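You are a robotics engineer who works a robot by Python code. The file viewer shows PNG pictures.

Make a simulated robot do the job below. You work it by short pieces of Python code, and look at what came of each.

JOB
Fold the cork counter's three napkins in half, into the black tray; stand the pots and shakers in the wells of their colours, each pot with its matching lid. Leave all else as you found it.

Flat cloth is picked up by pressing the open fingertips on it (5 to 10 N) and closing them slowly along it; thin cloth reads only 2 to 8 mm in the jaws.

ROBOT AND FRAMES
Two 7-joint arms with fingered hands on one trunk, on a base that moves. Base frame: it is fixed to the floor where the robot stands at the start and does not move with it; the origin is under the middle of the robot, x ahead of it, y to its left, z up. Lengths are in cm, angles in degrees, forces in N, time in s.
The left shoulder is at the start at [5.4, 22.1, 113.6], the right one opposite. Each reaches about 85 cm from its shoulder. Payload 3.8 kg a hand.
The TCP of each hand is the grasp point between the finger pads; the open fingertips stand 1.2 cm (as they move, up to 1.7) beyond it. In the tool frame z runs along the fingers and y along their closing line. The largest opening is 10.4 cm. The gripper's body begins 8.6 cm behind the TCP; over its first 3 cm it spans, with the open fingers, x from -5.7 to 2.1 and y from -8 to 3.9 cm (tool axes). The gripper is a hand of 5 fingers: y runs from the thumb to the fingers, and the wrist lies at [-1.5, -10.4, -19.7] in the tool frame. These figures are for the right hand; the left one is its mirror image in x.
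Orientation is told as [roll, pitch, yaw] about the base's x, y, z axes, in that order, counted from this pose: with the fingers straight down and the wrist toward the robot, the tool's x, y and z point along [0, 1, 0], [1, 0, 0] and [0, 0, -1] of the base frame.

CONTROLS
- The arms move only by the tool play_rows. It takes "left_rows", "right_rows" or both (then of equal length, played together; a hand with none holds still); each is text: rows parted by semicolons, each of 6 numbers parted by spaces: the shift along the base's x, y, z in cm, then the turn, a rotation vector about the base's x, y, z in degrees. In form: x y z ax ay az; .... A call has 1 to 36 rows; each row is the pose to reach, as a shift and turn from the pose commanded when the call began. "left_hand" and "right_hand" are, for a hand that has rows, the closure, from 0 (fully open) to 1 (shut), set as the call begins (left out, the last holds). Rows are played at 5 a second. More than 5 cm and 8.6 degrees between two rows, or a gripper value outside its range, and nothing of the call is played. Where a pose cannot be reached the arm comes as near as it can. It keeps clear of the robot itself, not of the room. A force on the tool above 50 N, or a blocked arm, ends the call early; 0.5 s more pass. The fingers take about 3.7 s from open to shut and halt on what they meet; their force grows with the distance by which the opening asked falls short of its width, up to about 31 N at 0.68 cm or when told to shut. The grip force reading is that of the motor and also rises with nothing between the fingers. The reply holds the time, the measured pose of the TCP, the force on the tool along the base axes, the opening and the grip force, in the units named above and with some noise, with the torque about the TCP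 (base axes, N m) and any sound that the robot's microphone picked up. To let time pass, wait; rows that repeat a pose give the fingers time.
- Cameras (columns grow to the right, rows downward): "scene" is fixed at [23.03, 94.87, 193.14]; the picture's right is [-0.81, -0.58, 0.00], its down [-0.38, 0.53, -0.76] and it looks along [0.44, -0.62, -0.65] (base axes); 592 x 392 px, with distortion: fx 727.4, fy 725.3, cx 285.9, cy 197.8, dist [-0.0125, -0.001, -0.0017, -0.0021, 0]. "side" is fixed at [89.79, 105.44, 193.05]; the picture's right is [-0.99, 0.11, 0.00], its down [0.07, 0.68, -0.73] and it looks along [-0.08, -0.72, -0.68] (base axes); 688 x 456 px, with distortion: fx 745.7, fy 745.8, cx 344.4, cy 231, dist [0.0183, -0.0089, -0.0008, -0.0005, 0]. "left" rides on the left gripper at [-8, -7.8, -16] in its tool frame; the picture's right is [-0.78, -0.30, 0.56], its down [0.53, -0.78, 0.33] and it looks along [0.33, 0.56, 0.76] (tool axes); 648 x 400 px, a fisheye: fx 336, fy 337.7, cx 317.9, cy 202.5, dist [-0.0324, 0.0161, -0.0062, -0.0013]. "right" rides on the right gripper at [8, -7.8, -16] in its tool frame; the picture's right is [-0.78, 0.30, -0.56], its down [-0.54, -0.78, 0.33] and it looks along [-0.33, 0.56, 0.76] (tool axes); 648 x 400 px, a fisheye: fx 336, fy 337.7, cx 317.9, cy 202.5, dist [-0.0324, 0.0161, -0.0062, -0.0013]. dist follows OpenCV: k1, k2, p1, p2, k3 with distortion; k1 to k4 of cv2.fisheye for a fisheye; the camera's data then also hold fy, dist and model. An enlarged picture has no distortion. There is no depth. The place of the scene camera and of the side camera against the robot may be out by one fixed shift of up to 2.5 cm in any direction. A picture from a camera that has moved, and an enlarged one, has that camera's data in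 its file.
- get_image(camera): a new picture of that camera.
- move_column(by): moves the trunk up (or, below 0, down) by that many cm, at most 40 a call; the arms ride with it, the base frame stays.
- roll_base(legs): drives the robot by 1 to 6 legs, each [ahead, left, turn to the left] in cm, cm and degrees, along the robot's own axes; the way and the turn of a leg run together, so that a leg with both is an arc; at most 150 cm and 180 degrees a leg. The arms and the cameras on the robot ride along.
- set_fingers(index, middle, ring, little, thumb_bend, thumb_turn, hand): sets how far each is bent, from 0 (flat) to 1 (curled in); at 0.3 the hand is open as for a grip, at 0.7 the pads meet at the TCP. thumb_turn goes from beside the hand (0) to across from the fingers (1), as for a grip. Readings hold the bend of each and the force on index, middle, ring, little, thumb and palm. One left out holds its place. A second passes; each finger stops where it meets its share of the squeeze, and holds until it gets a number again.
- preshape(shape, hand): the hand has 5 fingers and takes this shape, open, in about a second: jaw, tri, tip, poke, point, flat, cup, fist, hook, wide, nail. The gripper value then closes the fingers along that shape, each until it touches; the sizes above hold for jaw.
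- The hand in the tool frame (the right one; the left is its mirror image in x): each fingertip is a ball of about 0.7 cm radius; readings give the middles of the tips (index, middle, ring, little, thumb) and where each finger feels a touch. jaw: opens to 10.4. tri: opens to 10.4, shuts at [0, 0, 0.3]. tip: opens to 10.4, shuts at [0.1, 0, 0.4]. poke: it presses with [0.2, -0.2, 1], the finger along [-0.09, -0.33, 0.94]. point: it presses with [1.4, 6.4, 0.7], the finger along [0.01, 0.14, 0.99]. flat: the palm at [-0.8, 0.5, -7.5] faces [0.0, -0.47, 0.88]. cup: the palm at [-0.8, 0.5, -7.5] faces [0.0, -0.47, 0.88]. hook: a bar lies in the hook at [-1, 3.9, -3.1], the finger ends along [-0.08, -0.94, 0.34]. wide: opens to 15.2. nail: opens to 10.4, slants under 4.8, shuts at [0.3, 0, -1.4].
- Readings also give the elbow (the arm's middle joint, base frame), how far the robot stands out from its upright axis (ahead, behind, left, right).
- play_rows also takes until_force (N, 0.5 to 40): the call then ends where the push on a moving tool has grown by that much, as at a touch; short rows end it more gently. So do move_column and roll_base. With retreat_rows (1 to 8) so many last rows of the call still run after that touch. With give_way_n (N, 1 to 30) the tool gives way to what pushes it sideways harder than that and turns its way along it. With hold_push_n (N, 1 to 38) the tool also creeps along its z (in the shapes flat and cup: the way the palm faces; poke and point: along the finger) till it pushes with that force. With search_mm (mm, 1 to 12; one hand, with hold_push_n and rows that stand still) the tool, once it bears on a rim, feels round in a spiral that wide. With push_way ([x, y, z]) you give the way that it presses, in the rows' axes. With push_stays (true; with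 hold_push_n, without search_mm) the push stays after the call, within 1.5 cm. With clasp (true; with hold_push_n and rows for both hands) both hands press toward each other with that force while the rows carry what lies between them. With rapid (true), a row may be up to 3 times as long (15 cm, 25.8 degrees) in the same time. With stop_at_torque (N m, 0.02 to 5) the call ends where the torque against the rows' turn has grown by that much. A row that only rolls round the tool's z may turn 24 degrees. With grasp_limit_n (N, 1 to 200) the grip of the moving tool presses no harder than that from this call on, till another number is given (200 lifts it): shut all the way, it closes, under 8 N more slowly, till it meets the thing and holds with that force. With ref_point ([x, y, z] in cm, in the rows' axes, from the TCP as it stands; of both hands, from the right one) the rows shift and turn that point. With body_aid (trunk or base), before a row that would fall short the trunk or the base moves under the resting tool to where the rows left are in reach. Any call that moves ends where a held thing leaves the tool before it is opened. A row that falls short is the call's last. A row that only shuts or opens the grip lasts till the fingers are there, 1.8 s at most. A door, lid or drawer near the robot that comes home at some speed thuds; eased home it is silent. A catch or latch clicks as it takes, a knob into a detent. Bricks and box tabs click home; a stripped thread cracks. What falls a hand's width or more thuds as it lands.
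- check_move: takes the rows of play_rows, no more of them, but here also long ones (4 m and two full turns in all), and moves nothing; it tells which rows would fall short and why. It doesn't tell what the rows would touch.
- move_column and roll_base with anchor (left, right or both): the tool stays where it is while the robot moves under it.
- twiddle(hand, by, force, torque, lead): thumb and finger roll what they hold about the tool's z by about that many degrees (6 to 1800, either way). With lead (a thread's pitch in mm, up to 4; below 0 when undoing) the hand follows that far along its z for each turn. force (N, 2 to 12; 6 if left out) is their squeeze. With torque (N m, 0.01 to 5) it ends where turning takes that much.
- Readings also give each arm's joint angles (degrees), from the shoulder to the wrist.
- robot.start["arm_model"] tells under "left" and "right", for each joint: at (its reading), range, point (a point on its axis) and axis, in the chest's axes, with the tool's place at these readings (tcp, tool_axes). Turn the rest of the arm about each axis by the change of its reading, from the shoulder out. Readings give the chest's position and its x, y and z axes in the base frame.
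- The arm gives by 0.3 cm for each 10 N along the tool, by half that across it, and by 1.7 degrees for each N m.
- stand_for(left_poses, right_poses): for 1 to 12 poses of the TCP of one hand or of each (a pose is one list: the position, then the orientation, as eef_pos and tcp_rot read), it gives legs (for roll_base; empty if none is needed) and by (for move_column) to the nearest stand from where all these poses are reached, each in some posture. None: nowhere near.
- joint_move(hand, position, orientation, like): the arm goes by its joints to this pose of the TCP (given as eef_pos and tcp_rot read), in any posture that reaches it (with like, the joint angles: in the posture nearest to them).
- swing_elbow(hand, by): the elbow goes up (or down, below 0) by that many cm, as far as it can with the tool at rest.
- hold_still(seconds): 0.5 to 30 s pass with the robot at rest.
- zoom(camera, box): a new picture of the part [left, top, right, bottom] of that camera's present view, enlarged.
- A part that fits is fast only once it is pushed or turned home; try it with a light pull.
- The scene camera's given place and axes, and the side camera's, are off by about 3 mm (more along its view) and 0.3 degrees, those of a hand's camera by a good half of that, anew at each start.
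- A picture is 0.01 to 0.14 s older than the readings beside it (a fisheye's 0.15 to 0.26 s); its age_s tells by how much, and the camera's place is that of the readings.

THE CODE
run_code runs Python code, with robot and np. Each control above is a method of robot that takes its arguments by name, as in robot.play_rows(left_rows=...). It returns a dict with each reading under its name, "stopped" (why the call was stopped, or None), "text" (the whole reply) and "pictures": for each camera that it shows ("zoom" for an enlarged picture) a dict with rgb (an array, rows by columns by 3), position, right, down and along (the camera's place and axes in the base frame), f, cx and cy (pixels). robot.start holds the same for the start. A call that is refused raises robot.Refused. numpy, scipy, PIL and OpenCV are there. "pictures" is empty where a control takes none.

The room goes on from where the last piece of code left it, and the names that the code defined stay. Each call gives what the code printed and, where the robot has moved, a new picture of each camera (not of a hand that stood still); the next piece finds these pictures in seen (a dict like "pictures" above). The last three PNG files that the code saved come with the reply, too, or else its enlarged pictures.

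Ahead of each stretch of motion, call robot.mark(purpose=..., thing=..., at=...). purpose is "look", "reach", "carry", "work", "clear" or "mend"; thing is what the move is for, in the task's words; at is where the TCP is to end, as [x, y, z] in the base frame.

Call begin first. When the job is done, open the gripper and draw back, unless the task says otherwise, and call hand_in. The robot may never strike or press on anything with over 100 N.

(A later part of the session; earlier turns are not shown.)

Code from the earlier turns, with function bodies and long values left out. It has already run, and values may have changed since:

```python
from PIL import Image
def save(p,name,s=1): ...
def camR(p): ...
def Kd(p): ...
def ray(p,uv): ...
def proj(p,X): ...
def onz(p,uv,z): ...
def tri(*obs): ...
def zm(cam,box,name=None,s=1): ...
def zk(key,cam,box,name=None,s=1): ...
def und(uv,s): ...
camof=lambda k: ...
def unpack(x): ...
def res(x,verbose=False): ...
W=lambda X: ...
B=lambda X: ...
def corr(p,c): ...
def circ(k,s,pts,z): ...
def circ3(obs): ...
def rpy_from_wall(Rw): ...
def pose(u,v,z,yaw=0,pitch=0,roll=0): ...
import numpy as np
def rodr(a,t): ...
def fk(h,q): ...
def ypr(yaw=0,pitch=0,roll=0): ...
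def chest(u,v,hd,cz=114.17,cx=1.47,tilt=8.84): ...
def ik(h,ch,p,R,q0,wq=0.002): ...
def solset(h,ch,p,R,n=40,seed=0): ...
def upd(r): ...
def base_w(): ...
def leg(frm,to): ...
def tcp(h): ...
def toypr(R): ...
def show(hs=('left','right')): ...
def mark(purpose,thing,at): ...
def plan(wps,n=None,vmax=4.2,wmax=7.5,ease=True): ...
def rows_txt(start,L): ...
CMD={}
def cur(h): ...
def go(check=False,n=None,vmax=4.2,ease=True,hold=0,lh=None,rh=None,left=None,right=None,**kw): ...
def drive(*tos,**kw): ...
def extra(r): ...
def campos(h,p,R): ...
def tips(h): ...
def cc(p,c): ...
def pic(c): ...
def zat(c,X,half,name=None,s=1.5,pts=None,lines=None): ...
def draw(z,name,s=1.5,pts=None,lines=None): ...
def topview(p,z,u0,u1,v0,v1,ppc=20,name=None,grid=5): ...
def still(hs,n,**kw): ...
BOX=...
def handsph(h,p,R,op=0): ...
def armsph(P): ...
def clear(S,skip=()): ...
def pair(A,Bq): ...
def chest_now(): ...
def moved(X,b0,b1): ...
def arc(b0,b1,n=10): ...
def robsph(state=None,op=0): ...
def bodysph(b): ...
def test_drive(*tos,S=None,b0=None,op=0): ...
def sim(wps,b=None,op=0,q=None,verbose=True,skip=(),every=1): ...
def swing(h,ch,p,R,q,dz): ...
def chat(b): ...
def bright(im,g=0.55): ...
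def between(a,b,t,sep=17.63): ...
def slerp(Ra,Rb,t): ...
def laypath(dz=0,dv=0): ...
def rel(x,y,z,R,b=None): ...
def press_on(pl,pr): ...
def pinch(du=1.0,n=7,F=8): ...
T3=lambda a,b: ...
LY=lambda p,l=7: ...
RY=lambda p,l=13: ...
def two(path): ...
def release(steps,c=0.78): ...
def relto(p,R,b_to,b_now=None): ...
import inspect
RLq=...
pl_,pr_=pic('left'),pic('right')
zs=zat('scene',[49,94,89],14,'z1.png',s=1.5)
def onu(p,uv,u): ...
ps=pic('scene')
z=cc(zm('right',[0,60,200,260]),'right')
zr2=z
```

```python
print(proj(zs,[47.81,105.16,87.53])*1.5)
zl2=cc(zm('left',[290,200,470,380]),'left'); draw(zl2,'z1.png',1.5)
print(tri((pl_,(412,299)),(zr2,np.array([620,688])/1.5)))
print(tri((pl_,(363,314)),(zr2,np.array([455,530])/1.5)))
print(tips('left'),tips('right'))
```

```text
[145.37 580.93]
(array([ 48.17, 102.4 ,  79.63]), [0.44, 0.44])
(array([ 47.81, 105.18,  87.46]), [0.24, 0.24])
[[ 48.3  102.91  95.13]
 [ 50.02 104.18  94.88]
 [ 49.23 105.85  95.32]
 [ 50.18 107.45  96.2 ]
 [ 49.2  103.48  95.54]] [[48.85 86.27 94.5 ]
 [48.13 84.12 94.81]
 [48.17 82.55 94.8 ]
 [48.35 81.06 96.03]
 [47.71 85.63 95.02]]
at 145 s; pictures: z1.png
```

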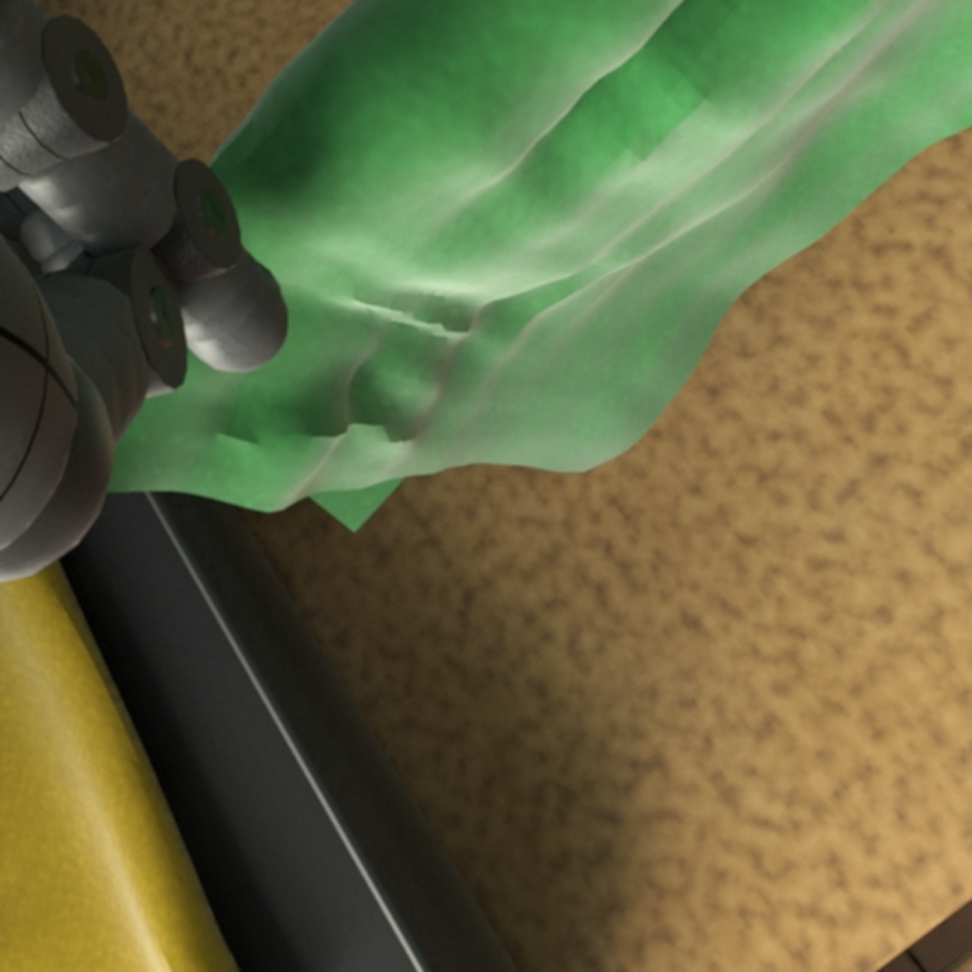

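```python
print(BOX)
def RLx(p): return ypr(-14,p,4)
def RRx(p): return ypr(1,p,-4)
P1=[(52,92.5,10),(57,89.8,22),(62.5,87.9,34)]
L=[([u+0.4,103.2-2*min(1,(i+1)/2),z],RLx(p)) for i,(u,z,p) in enumerate(P1)]
Rr=[([u-0.4,85.35-2*min(1,(i+1)/2),z+0.3],RRx(p)) for i,(u,z,p) in enumerate(P1)]
L2=[([60,101.2,84.5],RLx(26)),([55.8,101.0,80.5],RLx(14))]
R2=[([59.3,83.5,86.5],RRx(26)),([54.5,83.8,85.0],RRx(14))]
q,_=sim({'left':L+L2,'right':Rr+R2},every=2)
o=go(left=L,right=Rr,vmax=2.5,check=True)
```

```text
{'wall': (70, 90, -60, 160, 0, 250), 'shelf': (61.2, 70, 10.6, 99, 100.1, 101.8), 'rack': (61.5, 69.4, 10.9, 45.55, 101.8, 103.5), 'pots': (62.5, 67.7, 47.5, 77, 101.8, 108), 'lids': (62.4, 67.6, 79, 97.3, 101.8, 104.5), 'counter': (39, 70, 25.5, 149, 76, 78), 'table': (-62, 38.5, 94, 160, 66, 76), 'brL': (63, 70, 90, 98, 95, 100.1), 'brR': (63, 70, 12, 20, 95, 100.1), 'trayN': (40.2, 69.8, 110.5, 111.2, 78, 82), 'trayF': (40.2, 69.8, 128.7, 129.4, 78, 82), 'trayFr': (40.2, 40.9, 110.5, 129.4, 78, 82), 'trayB': (69.1, 69.8, 110.5, 129.4, 78, 82)}
 l [ 50. 103.  95.] e0.0 H(8.3, 'shelf', 2) A(16.6, 'table', 0) el[ 10. 114.  99.]| r [49. 85. 95.] e0.0 H(8.3, 'shelf', 14) A(19.0, 'shelf', 0) el[ 36.  51. 103.]| (1.8, (31, 31))
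 l [ 53. 102.  92.] e0.0 H(6.3, 'shelf', 2) A(14.2, 'table', 0) el[ 10. 114.  96.]| r [52. 84. 93.] e0.0 H(6.2, 'shelf', 14) A(18.4, 'counter', 0) el[ 36.  49. 102.]| (2.3, (31, 31))
 l [ 57. 101.  90.] e0.0 H(4.0, 'shelf', 3) A(11.8, 'table', 0) el[ 11. 113.  94.]| r [56. 83. 90.] e0.0 H(4.2, 'shelf', 3) A(17.1, 'counter', 0) el[ 36.  48. 101.]| (2.6, (31, 31))
 l [ 62. 101.  89.] e0.0 H(2.2, 'brL', 2) A(9.6, 'table', 0) el[ 12. 111.  92.]| r [61. 83. 89.] e0.0 H(2.4, 'shelf', 3) A(15.8, 'counter', 0) el[ 37.  48. 100.]| (2.7, (31, 31))
 l [ 61. 101.  86.] e0.0 H(3.5, 'brL', 3) A(8.8, 'table', 0) el[ 12. 111.  91.]| r [61. 83. 87.] e0.0 H(4.0, 'shelf', 16) A(15.3, 'counter', 0) el[37. 48. 99.]| (2.7, (31, 31))
 l [ 58. 101.  82.] e0.0 H(3.2, 'counter', 25) A(8.8, 'table', 0) el[ 11. 112.  91.]| r [57. 84. 86.] e0.0 H(6.2, 'shelf', 16) A(15.2, 'counter', 0) el[37. 48. 99.]| (3.0, (31, 31))
 l [ 56. 101.  80.] e0.0 H(1.3, 'counter', 25) A(8.9, 'table', 0) el[ 10. 113.  91.]| r [54. 84. 85.] e0.0 H(5.8, 'counter', 25) A(15.1, 'counter', 0) el[37. 48. 99.]| (3.2, (31, 31))
{'left': array([ 90.,  32., -61.,  75.,  71., -51.,   2.]), 'right': array([ 111.,   30.,  -86.,   99., -140.,   89.,  -91.])}
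9 rows; every row is in reach
left fingertips at the last pose, as now bent (base frame): [[107.0, 51.0, 87.2], [109.2, 51.2, 87.8], [109.3, 53.3, 87.4], [110.5, 54.4, 88.4], [108.1, 51.3, 88.0]]
right fingertips at the last pose, as now bent (base frame): [[98.6, 36.8, 87.7], [96.7, 35.5, 87.5], [95.8, 34.3, 87.6], [94.6, 33.2, 88.6], [97.2, 37.0, 87.5]]
at 145 s; pictures: scene, side
```

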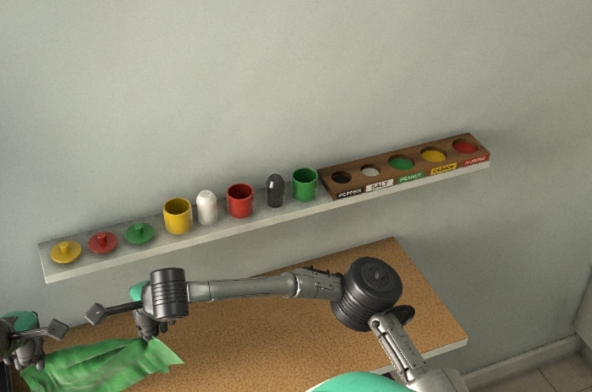

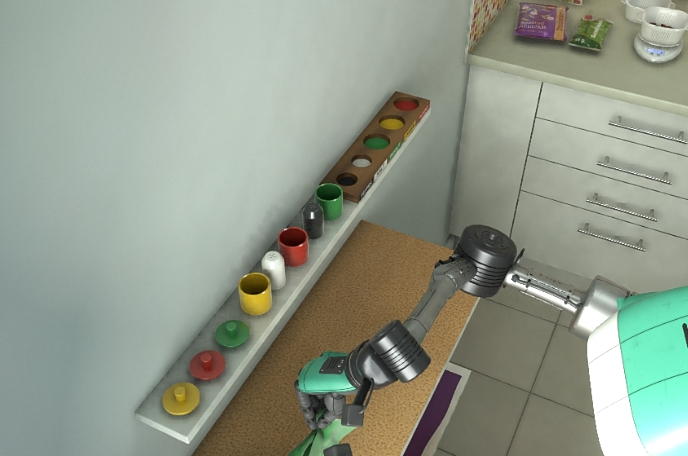

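```python
P1=[(51.5,92.3,12),(56.5,89.3,26),(62.0,87.3,37)]
L=[([u+0.4,103.2-2*min(1,(i+1)/2),z],RLx(p)) for i,(u,z,p) in enumerate(P1)]
Rr=[([u-0.4,85.35-2*min(1,(i+1)/2),z+0.6],RRx(p)) for i,(u,z,p) in enumerate(P1)]
q,_=sim({'left':L,'right':Rr},every=2)
mark('mend','green napkin',L[-1][0])
r=go(left=L,right=Rr,vmax=2.2); extra(r); show()
def hands(name='hands.png'):
    global pl_,pr_
    pl_,pr_=pic('left'),pic('right')
    Image.fromarray(np.vstack([pl_['rgb'],pr_['rgb']]).astype(np.uint8)).resize((972,1200),Image.BICUBIC).save(name)
hands()
zs=zat('scene',[58,92,83],16,'z1.png',s=1.5)
```

```text
l [ 50. 103.  95.] e0.0 H(8.5, 'shelf', 2) A(16.4, 'table', 0) el[ 10. 114.  98.]| r [49. 85. 95.] e0.0 H(8.5, 'shelf', 14) A(19.1, 'shelf', 0) el[ 36.  51. 103.]| (1.8, (31, 31))
 l [ 52. 102.  92.] e0.0 H(7.0, 'shelf', 2) A(13.6, 'table', 0) el[  9. 115.  96.]| r [51. 84. 93.] e0.0 H(7.0, 'shelf', 14) A(18.5, 'counter', 0) el[ 36.  49. 102.]| (2.4, (31, 31))
 l [ 56. 101.  90.] e0.0 H(5.4, 'shelf', 3) A(10.9, 'table', 0) el[  9. 114.  93.]| r [55. 83. 90.] e0.0 H(5.5, 'shelf', 14) A(17.2, 'counter', 0) el[ 36.  48. 101.]| (2.6, (31, 31))
 l [ 60. 101.  88.] e0.0 H(3.3, 'brL', 2) A(8.9, 'table', 0) el[ 10. 113.  91.]| r [59. 83. 89.] e0.0 H(3.9, 'shelf', 3) A(16.0, 'counter', 0) el[ 37.  48. 100.]| (2.8, (31, 31))
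 l [ 62. 101.  87.] e0.0 H(3.0, 'brL', 2) A(8.0, 'table', 0) el[ 11. 111.  90.]| r [62. 83. 88.] e0.0 H(3.5, 'shelf', 3) A(15.3, 'counter', 0) el[37. 48. 99.]| (2.8, (31, 31))
{'left': array([ 89.,  28., -55.,  69.,  72., -30.,  -5.]), 'right': array([ 112.,   30.,  -94.,   96., -163.,   84.,  -84.])}
  >> left joints allow a turn about the tool's z of: [0.0, 0.0]
  >> right joints allow a turn about the tool's z of: [120.0, -70.0]
t 147.1 stopped None base [-10.51  67.14  20.85] chest [-4.06 69.49 99.66] tilt 20.5
left p [ 62.46 101.24  86.97] ypr [-14.   36.8   4.2] F [ 0.16 -0.61  0.2 ] open 0.0 gf 31.2 ff [0.0, 0.0, 0.0, 0.0, 0.0, 0.0] 
    elbow [ 11.27 111.54  90.01] q [88.9, 28.4, -55.8, 68.9, 72.0, -30.1, -4.6]
right p [61.56 83.41 87.37] ypr [ 1.  36.4 -4.1] F [-0.25  0.2  -0.3 ] open 0.0 gf 30.6 ff [0.0, 0.0, 0.0, 0.1, 0.0, 0.0] 
    elbow [ 36.45  48.68 101.3 ] q [118.1, 29.5, -101.3, 96.0, -158.4, 82.2, -79.5]
at 147 s; pictures: scene, right, left, side, hands.png, z1.png
```

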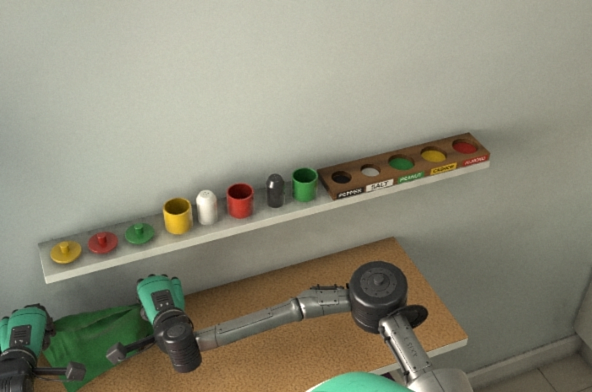

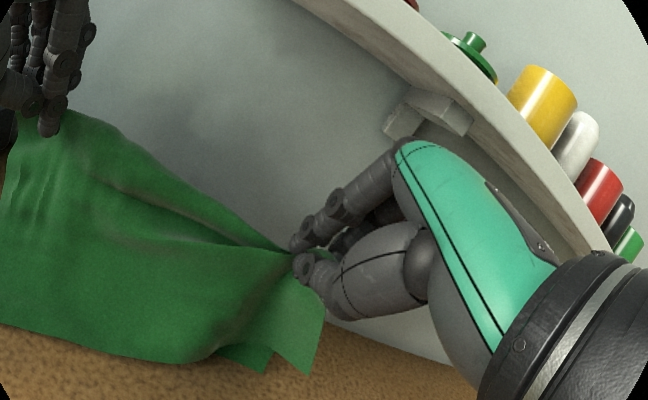

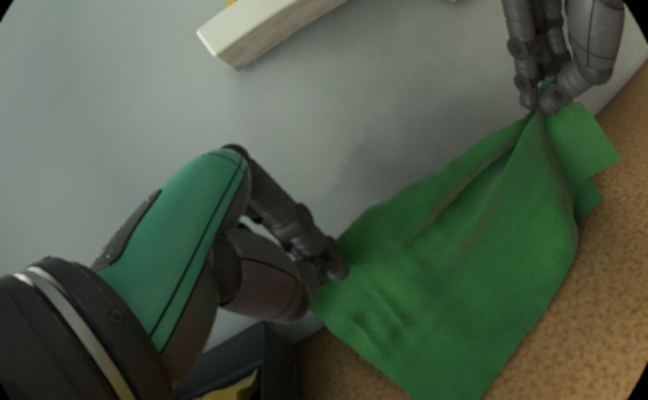

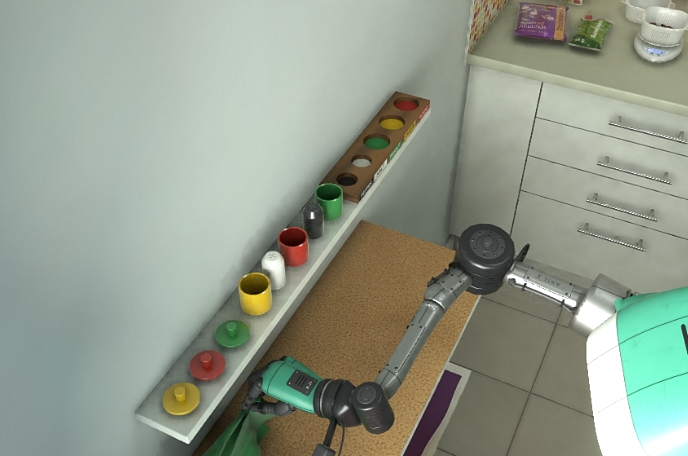

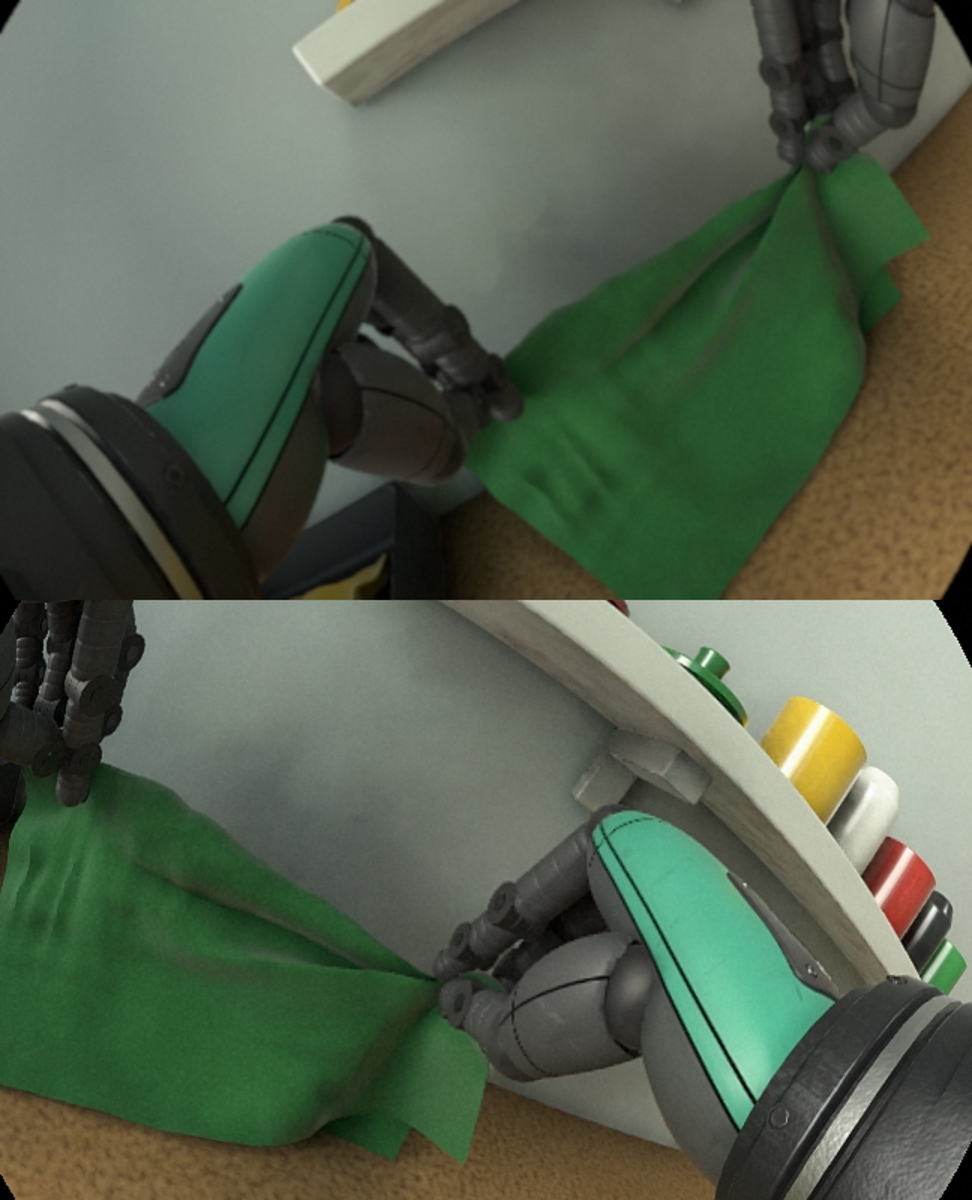

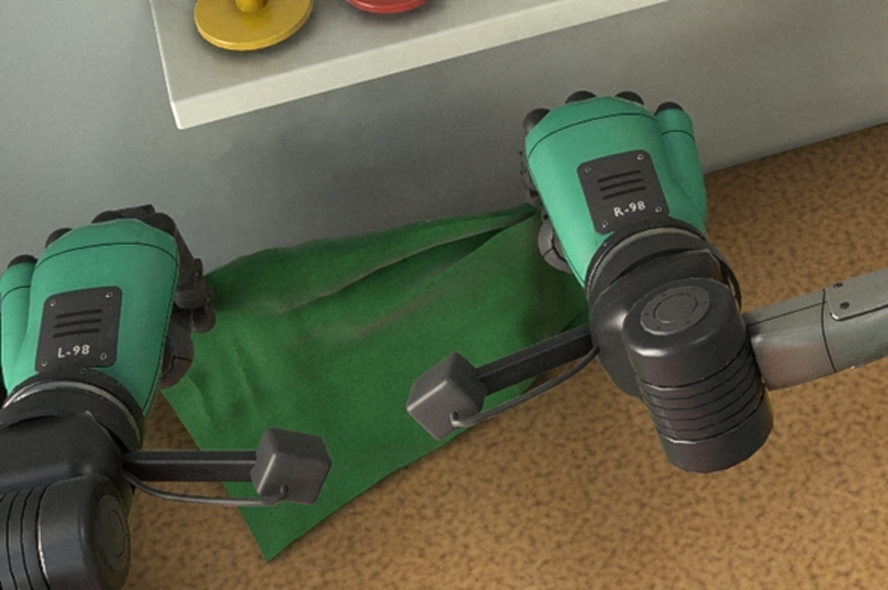

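```python
n_=tri((pl_,(928/1.5,238/1.5)),(pr_,(466/1.5,562/1.5))); f_=tri((pl_,(901/1.5,296/1.5)),(pr_,(396/1.5,560/1.5)))
P=tcp('right')[0]; print(n_,f_,P)
pin=tri((pl_,(803/1.5,160/1.5)),(pr_,(437/1.5,379/1.5))); print(pin)
print(np.linalg.norm(n_[0]-pin[0]),np.linalg.norm(f_[0]-pin[0]))
print('front-left corner',onz(zs,np.array([268,561])/1.5,78.2))
z=zat('side',[60,97,83],9,'z1.png',s=1.5)
```

```text
(array([60.74, 78.42, 79.69]), [0.42, 0.42]) (array([61.1 , 81.28, 77.76]), [0.49, 0.49]) [61.56 83.41 87.37]
(array([62.15, 84.69, 87.36]), [0.22, 0.22])
10.000272921624084 10.23438705314573
front-left corner [ 53.89 100.35  78.2 ]
at 147 s; pictures: z1.png
```

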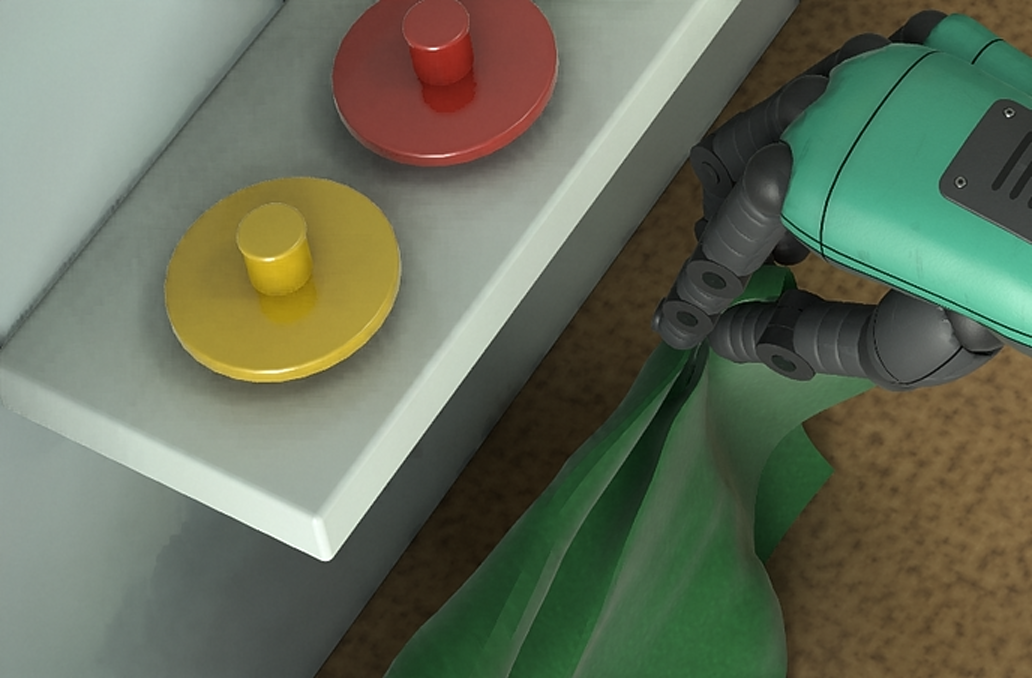

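```python
L=[([62.3,101.2,85.9],RLx(35)),([60.8,101.2,84.4],RLx(31)),([59.2,101.2,83.4],RLx(27))]
Rr=[([61.3,83.4,87.6],RRx(36)),([60.0,83.6,87.3],RRx(33)),([58.6,83.9,87.0],RRx(30))]
q,_=sim({'left':L,'right':Rr},every=2)
mark('mend','green napkin',L[-1][0])
r=go(left=L,right=Rr,vmax=1.6); extra(r); show()
hands('h0.png')
if not r['stopped']:
    r=go(left=[([59.0,101.2,83.6],RLx(26))],n=1,hold=4,lh=0.62); extra(r)
    r=go(left=[([56.5,101.4,85.0],RLx(14)),([53.5,101.0,84.5],ypr(-18,3,3))],lh=0.51,vmax=2.5); extra(r); show()
hands()
zs=zat('scene',[58,92,83],16,'z1.png',s=1.5)
```

```text
l [ 62. 101.  86.] e0.0 H(3.5, 'brL', 3) A(7.9, 'table', 0) el[ 11. 111.  90.]| r [61. 83. 88.] e0.0 H(3.8, 'shelf', 3) A(16.6, 'counter', 6) el[ 36.  49. 101.]| (2.8, (31, 31))
 l [ 61. 101.  84.] e0.0 H(4.5, 'brL', 3) A(7.9, 'table', 0) el[ 11. 112.  90.]| r [60. 84. 87.] e0.0 H(4.4, 'shelf', 3) A(17.4, 'counter', 6) el[ 36.  49. 102.]| (2.8, (31, 31))
 l [ 59. 101.  83.] e0.0 H(4.1, 'counter', 25) A(8.1, 'table', 0) el[ 10. 113.  90.]| r [59. 84. 87.] e0.0 H(5.1, 'shelf', 3) A(17.8, 'counter', 0) el[ 36.  49. 102.]| (2.7, (31, 31))
{'left': array([ 89.,  32., -58.,  74.,  70., -39.,   0.]), 'right': array([ 119.,   29.,  -99.,   99., -151.,   85.,  -82.])}
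  >> left joints allow a turn about the tool's z of: [50.0, -120.0]
  >> right joints allow a turn about the tool's z of: [120.0, -70.0]
t 149.5 stopped None base [-10.51  67.14  20.85] chest [-4.04 69.49 99.64] tilt 20.5
left p [ 59.3  101.23  83.15] ypr [-14.2  26.6   4.2] F [-0.06 -0.28  0.1 ] open 0.0 gf 30.8 ff [0.0, 0.0, 0.0, 0.0, 0.0, 0.1] 
    elbow [ 10.2  112.61  90.  ] q [88.6, 31.4, -58.1, 73.2, 70.7, -39.2, -0.5]
right p [58.5  84.03 86.53] ypr [ 1.  29.8 -3.9] F [ 0.14  0.33 -0.3 ] open 0.0 gf 31.3 ff [0.0, 0.1, 0.1, 0.0, 0.0, 0.0] 
    elbow [ 36.3   48.93 102.7 ] q [121.3, 28.7, -102.2, 98.7, -149.1, 83.7, -79.4]
  >> left joints allow a turn about the tool's z of: [50.0, -120.0]
  >> left joints allow a turn about the tool's z of: [40.0, -110.0]
t 152.3 stopped None base [-10.51  67.14  20.85] chest [-4.04 69.5  99.64] tilt 20.5
left p [ 53.5  101.01  84.23] ypr [-18.2   2.8   3.2] F [ 0.22 -0.34  0.2 ] open 4.9 gf 0.0 ff [0.1, 0.0, 0.0, 0.0, 0.0, 0.0] 
    elbow [ 12.16 111.98  94.39] q [99.1, 28.8, -61.2, 69.2, 77.2, -68.0, -3.2]
right p [58.5  84.03 86.53] ypr [ 1.  29.8 -3.9] F [-0.11  0.17 -0.2 ] open 0.0 gf 30.6 ff [0.0, 0.1, 0.1, 0.0, 0.0, 0.1] 
    elbow [ 36.3   48.93 102.7 ] q [121.3, 28.7, -102.2, 98.7, -149.1, 83.7, -79.4]
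at 152 s; pictures: scene, right, left, side, h0.png, hands.png, z1.png
```

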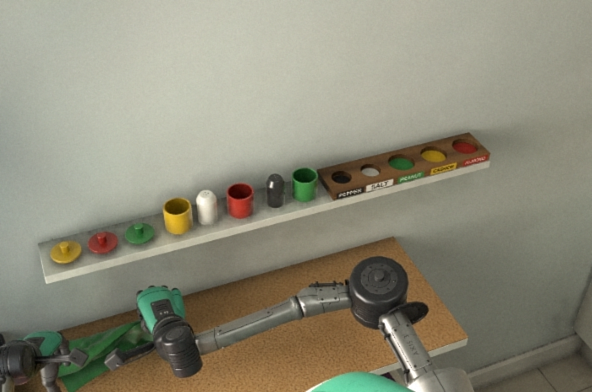

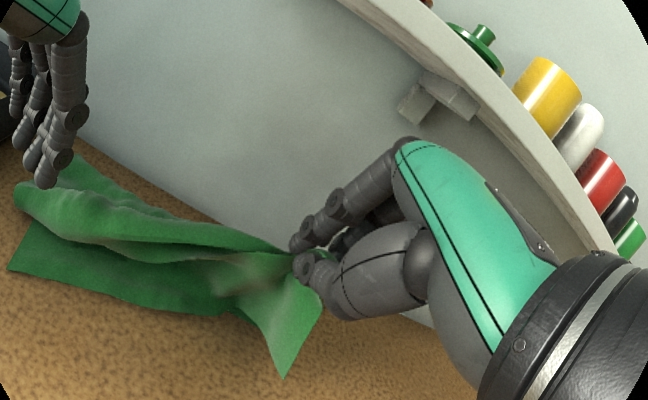

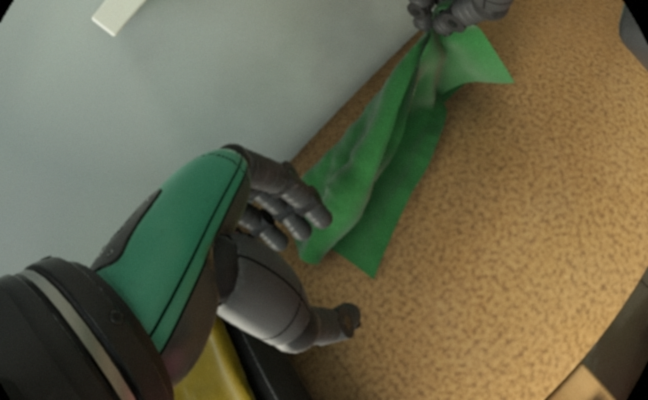

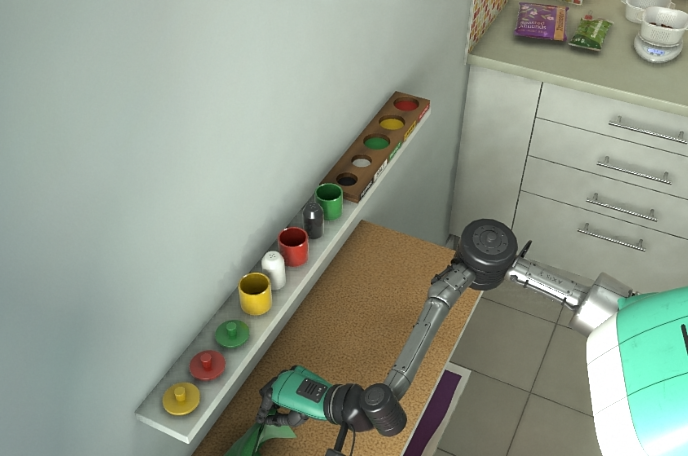

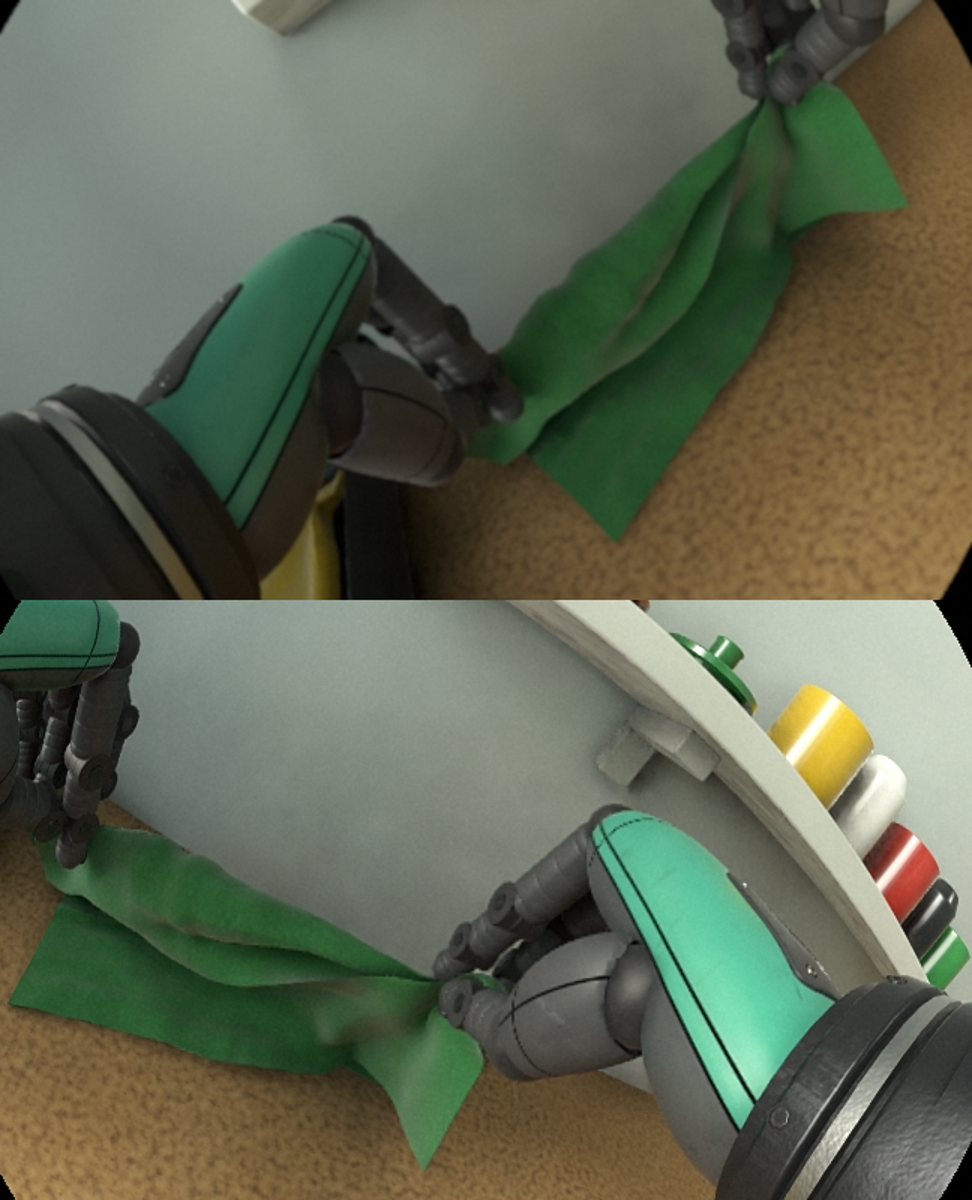

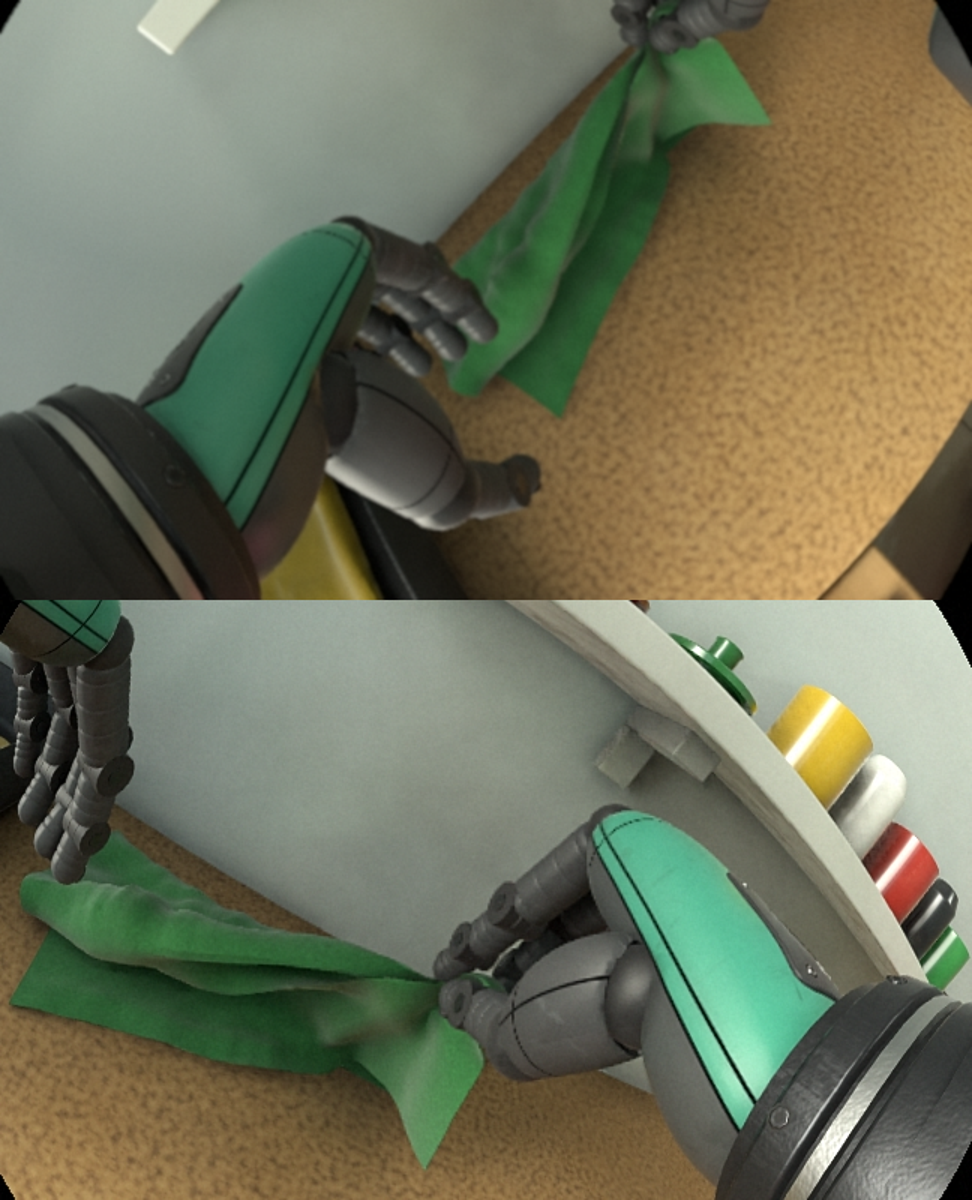

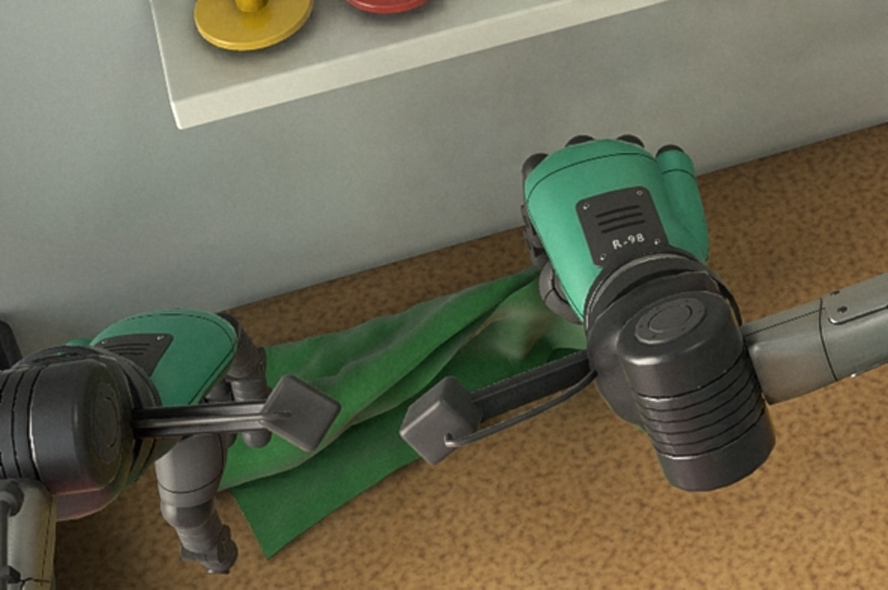

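```python
def tv(u0=38,u1=70,v0=76,v1=110):
    a=topview(pl_,78.2,u0,u1,v0,v1,ppc=18); b=topview(pr_,78.2,u0,u1,v0,v1,ppc=18)
    Image.fromarray(np.hstack([a,b])).save('tv.png')
tv()
print(tri((pl_,(562/1.5,415/1.5)),(pr_,(12/1.5,404/1.5))))
print('roll end',tri((pl_,(466/1.5,394/1.5)),(pr_,(27/1.5,305/1.5))))
print('far corner',onz(pr_,(112/1.5,232/1.5),78.2))
```

```text
(array([ 52.96, 100.05,  79.45]), [0.31, 0.31])
roll end (array([ 57.92, 103.26,  79.02]), [0.35, 0.35])
far corner [ 66.42 103.9   78.2 ]
at 152 s; pictures: tv.png
```

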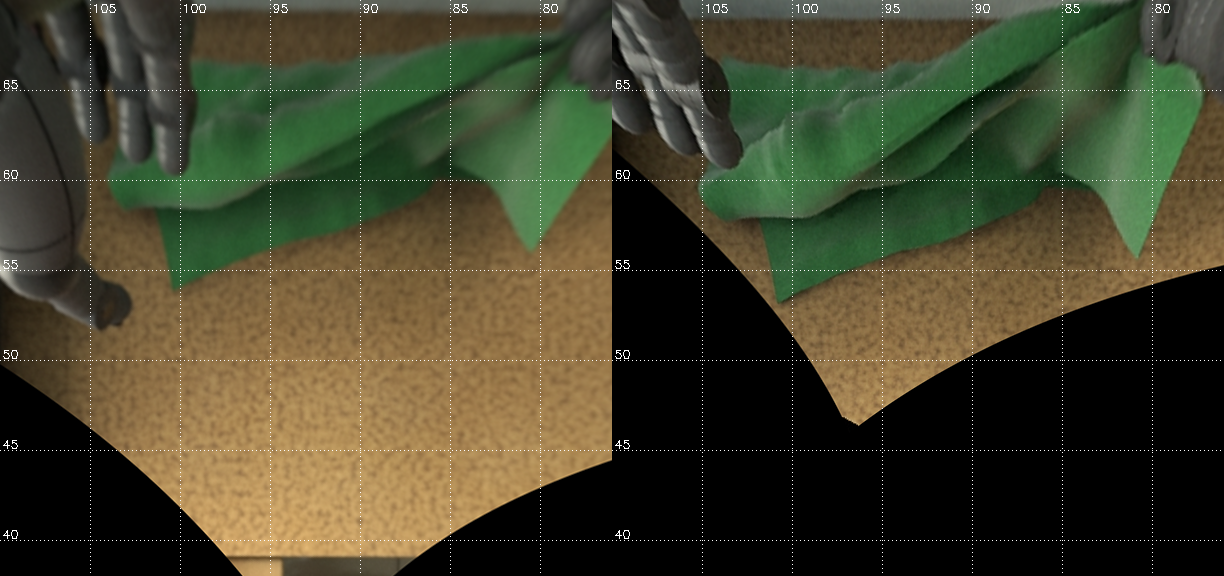

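```python
RLd2=ypr(-17,-3,3.5)
pl=np.array([52.75,99.5,78.98])
RR1=ypr(8,24,-14); RR2=ypr(8,10,-12)
L=[(pl+[0,0.6,3],RLd2),(pl,RLd2)]; Rr=[([58.2,84.0,86.8],ypr(6,26,-11)),([58,84.0,86.8],RR1)]
L2=[(pl+[-11,2.6,0],RLd2)]; R2=[([54.0,84.6,85.8],RR2)]
L3=[(pl+[-10.5,2.6,2.5],RLd2),([54.3,101,81],RLq)]; R3=[R2[0],R2[0]]
q,_=sim({'left':L+L2+L3,'right':Rr+R2+R3},every=1,op=0.5)
```

```text
l [ 53. 101.  84.] e0.0 H(4.6, 'counter', 4) A(12.5, 'table', 0) el[ 13. 112.  95.]| r [58. 84. 87.] e0.0 H(5.3, 'shelf', 3) A(18.2, 'counter', 6) el[ 36.  48. 103.]| (2.3, (31, 31))
 l [ 53. 100.  83.] e0.0 H(3.4, 'counter', 4) A(12.5, 'table', 0) el[ 13. 111.  95.]| r [58. 84. 87.] e0.0 H(5.2, 'shelf', 3) A(17.9, 'shelf', 6) el[ 36.  46. 102.]| (2.5, (31, 31))
 l [ 53. 100.  81.] e0.0 H(1.4, 'counter', 4) A(11.7, 'table', 0) el[ 13. 111.  94.]| r [58. 84. 87.] e0.0 H(5.1, 'shelf', 3) A(17.5, 'shelf', 6) el[ 36.  45. 102.]| (3.2, (31, 31))
 l [ 53. 100.  79.] e0.0 H(-0.2, 'counter', 4) A(11.0, 'table', 0) el[ 13. 111.  93.]| r [58. 84. 87.] e0.0 H(5.0, 'shelf', 3) A(17.2, 'shelf', 6) el[ 36.  44. 102.]| (4.3, (31, 31))
 l [ 52. 100.  79.] e0.0 H(-0.2, 'counter', 4) A(10.8, 'table', 0) el[ 12. 112.  93.]| r [58. 84. 87.] e0.0 H(5.2, 'shelf', 3) A(17.0, 'shelf', 6) el[ 36.  44. 102.]| (4.7, (31, 31))
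 l [ 50. 100.  79.] e0.0 H(-0.2, 'counter', 4) A(10.4, 'table', 0) el[ 10. 113.  92.]| r [57. 84. 87.] e0.0 H(5.6, 'shelf', 3) A(17.1, 'shelf', 6) el[ 36.  44. 102.]| (5.6, (31, 31))
 l [ 47. 101.  79.] e0.0 H(-0.2, 'counter', 4) A(10.1, 'table', 0) el[  8. 115.  92.]| r [56. 84. 86.] e0.0 H(6.1, 'shelf', 16) A(17.1, 'shelf', 6) el[ 36.  45. 102.]| (7.0, (31, 31))
 l [ 44. 102.  79.] e0.0 H(-0.2, 'counter', 4) A(10.0, 'table', 0) el[  5. 117.  92.]| r [55. 84. 86.] e0.0 H(6.6, 'shelf', 16) A(17.2, 'shelf', 6) el[ 36.  45. 103.]| (8.7, (31, 31))
 l [ 42. 102.  79.] e0.0 H(-0.2, 'counter', 4) A(10.0, 'table', 0) el[  4. 118.  92.]| r [54. 85. 86.] e0.0 H(6.7, 'counter', 25) A(17.3, 'shelf', 6) el[ 36.  45. 103.]| (10.0, (31, 31))
 l [ 42. 102.  79.] e0.0 H(-0.0, 'counter', 4) A(10.1, 'table', 0) el[  3. 118.  92.]| r [54. 85. 86.] e0.0 H(6.6, 'counter', 8) A(17.3, 'shelf', 6) el[ 36.  45. 103.]| (10.3, (31, 31))
 l [ 42. 102.  81.] e0.0 H(2.2, 'counter', 4) A(10.9, 'table', 0) el[  4. 118.  93.]| r [54. 85. 86.] e0.0 H(6.6, 'counter', 8) A(17.3, 'shelf', 6) el[ 36.  45. 103.]| (9.3, (31, 31))
 l [ 43. 102.  81.] e0.0 H(2.3, 'counter', 4) A(10.9, 'table', 0) el[  5. 117.  93.]| r [54. 85. 86.] e0.0 H(6.6, 'counter', 8) A(17.3, 'shelf', 6) el[ 36.  45. 103.]| (8.8, (31, 31))
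 l [ 44. 102.  81.] e0.0 H(2.3, 'counter', 4) A(10.8, 'table', 0) el[  5. 117.  93.]| r [54. 85. 86.] e0.0 H(6.6, 'counter', 8) A(17.3, 'shelf', 6) el[ 36.  45. 103.]| (8.0, (31, 31))
 l [ 46. 102.  81.] e0.0 H(2.2, 'counter', 4) A(10.8, 'table', 0) el[  7. 116.  93.]| r [54. 85. 86.] e0.0 H(6.6, 'counter', 8) A(17.3, 'shelf', 6) el[ 36.  45. 103.]| (7.0, (31, 31))
 l [ 48. 102.  81.] e0.0 H(2.2, 'counter', 4) A(10.9, 'table', 0) el[  8. 115.  93.]| r [54. 85. 86.] e0.0 H(6.6, 'counter', 8) A(17.3, 'shelf', 6) el[ 36.  45. 103.]| (6.0, (31, 31))
 l [ 51. 101.  81.] e0.0 H(2.1, 'counter', 4) A(11.0, 'table', 0) el[ 10. 114.  93.]| r [54. 85. 86.] e0.0 H(6.6, 'counter', 8) A(17.3, 'shelf', 6) el[ 36.  45. 103.]| (5.2, (31, 31))
 l [ 53. 101.  81.] e0.0 H(1.9, 'counter', 4) A(11.2, 'table', 0) el[ 12. 112.  93.]| r [54. 85. 86.] e0.0 H(6.6, 'counter', 8) A(17.3, 'shelf', 6) el[ 36.  45. 103.]| (4.9, (31, 31))
 l [ 54. 101.  81.] e0.0 H(1.9, 'counter', 4) A(11.4, 'table', 0) el[ 13. 111.  93.]| r [54. 85. 86.] e0.0 H(6.6, 'counter', 8) A(17.3, 'shelf', 6) el[ 36.  45. 103.]| (5.0, (31, 31))
{'left': array([ 97.,  27., -63.,  68.,  74., -66.,   1.]), 'right': array([ 121.,   36.,  -95.,  102., -127.,   73.,  -89.])}
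at 152 s; pictures: none, as the robot has not moved
```

```python
mark('mend','green napkin',pl+[-11,2.6,0])
r=go(left=L,right=Rr,vmax=2.5); extra(r)
r=still(('left',),3,hold_push_n=5); show()
if not r['stopped']:
    a=tcp('left')[0]
    r=go(left=[(a+[-10.8,2.6,-0.08],tcp('left')[1])],right=R2,vmax=1.5); extra(r); show()
    if not r['stopped']:
        a=tcp('left')[0]; CMD.pop('left',None)
        mark('reach','green napkin',[54,101,81.5])
        r=go(left=[(a+[0.2,0,2.2],RLd2),([47,101.6,82.5],RLq),([53.6,101,81.8],RLq)],lh=0.6); extra(r); show()
hands(); tv()
```

```text
>> left joints allow a turn about the tool's z of: [40.0, -110.0]
  >> right joints allow a turn about the tool's z of: [320.0, -60.0]
t 154.8 stopped None base [-10.51  67.14  20.85] chest [-4.1  69.46 99.77] tilt 20.4
left p [52.88 99.54 79.04] ypr [-17.1  -2.6   3.4] F [0.93 0.6  5.1 ] open 5.1 gf 0.0 ff [0.0, 0.1, 0.1, 0.0, 0.1, 0.0] 
    elbow [ 12.75 111.06  93.2 ] q [97.0, 26.8, -65.6, 68.1, 75.5, -67.6, -0.4]
right p [57.88 84.08 86.4 ] ypr [  8.   23.5 -13.7] F [-0.02  0.22 -0.2 ] open 0.0 gf 30.3 ff [0.0, 0.0, 0.1, 0.0, 0.0, 0.0] 
    elbow [ 35.96  44.53 101.79] q [119.3, 37.5, -98.4, 103.1, -144.9, 70.4, -80.1]
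  >> left joints allow a turn about the tool's z of: [100.0, -170.0]
  >> right joints allow a turn about the tool's z of: [120.0, -50.0]
t 157.3 stopped None base [-10.5   67.14  20.85] chest [-4.08 69.45 99.77] tilt 20.4
left p [ 42.22 102.08  79.1 ] ypr [-17.1  -2.2   3.5] F [4.33 0.29 6.7 ] open 5.34 gf 0.1 ff [0.0, 0.0, 0.1, 0.0, 0.0, 0.0] 
    elbow [  3.2  117.6   91.99] q [88.9, 48.8, -61.4, 98.1, 76.7, -68.7, 7.4]
right p [53.9  84.66 85.39] ypr [  7.7   9.3 -11.8] F [-0.14  0.03 -0.3 ] open 0.0 gf 30.9 ff [0.0, 0.0, 0.0, 0.0, 0.0, 0.0] 
    elbow [ 35.92  45.31 102.5 ] q [120.2, 35.9, -94.9, 101.4, -127.3, 73.0, -89.2]
  >> left joints allow a turn about the tool's z of: [40.0, -110.0]
t 159.2 stopped None base [-10.51  67.14  20.85] chest [-4.07 69.48 99.79] tilt 20.4
left p [ 53.39 101.    81.37] ypr [-14.    0.4   3.8] F [-0.14 -0.33  0.1 ] open 4.21 gf 0.1 ff [0.1, 0.0, 0.0, 0.0, 0.0, 0.1] 
    elbow [ 12.19 111.75  93.49] q [97.0, 28.5, -62.8, 69.5, 73.9, -67.2, 2.0]
right p [53.9  84.71 85.41] ypr [  7.7   9.4 -11.8] F [-0.08 -0.05 -0.3 ] open 0.0 gf 31.0 ff [0.1, 0.0, 0.0, 0.1, 0.0, 0.1] 
    elbow [ 35.92  45.31 102.5 ] q [120.2, 35.9, -94.9, 101.4, -127.4, 73.0, -89.2]
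at 159 s; pictures: scene, right, left, side, hands.png, tv.png
```

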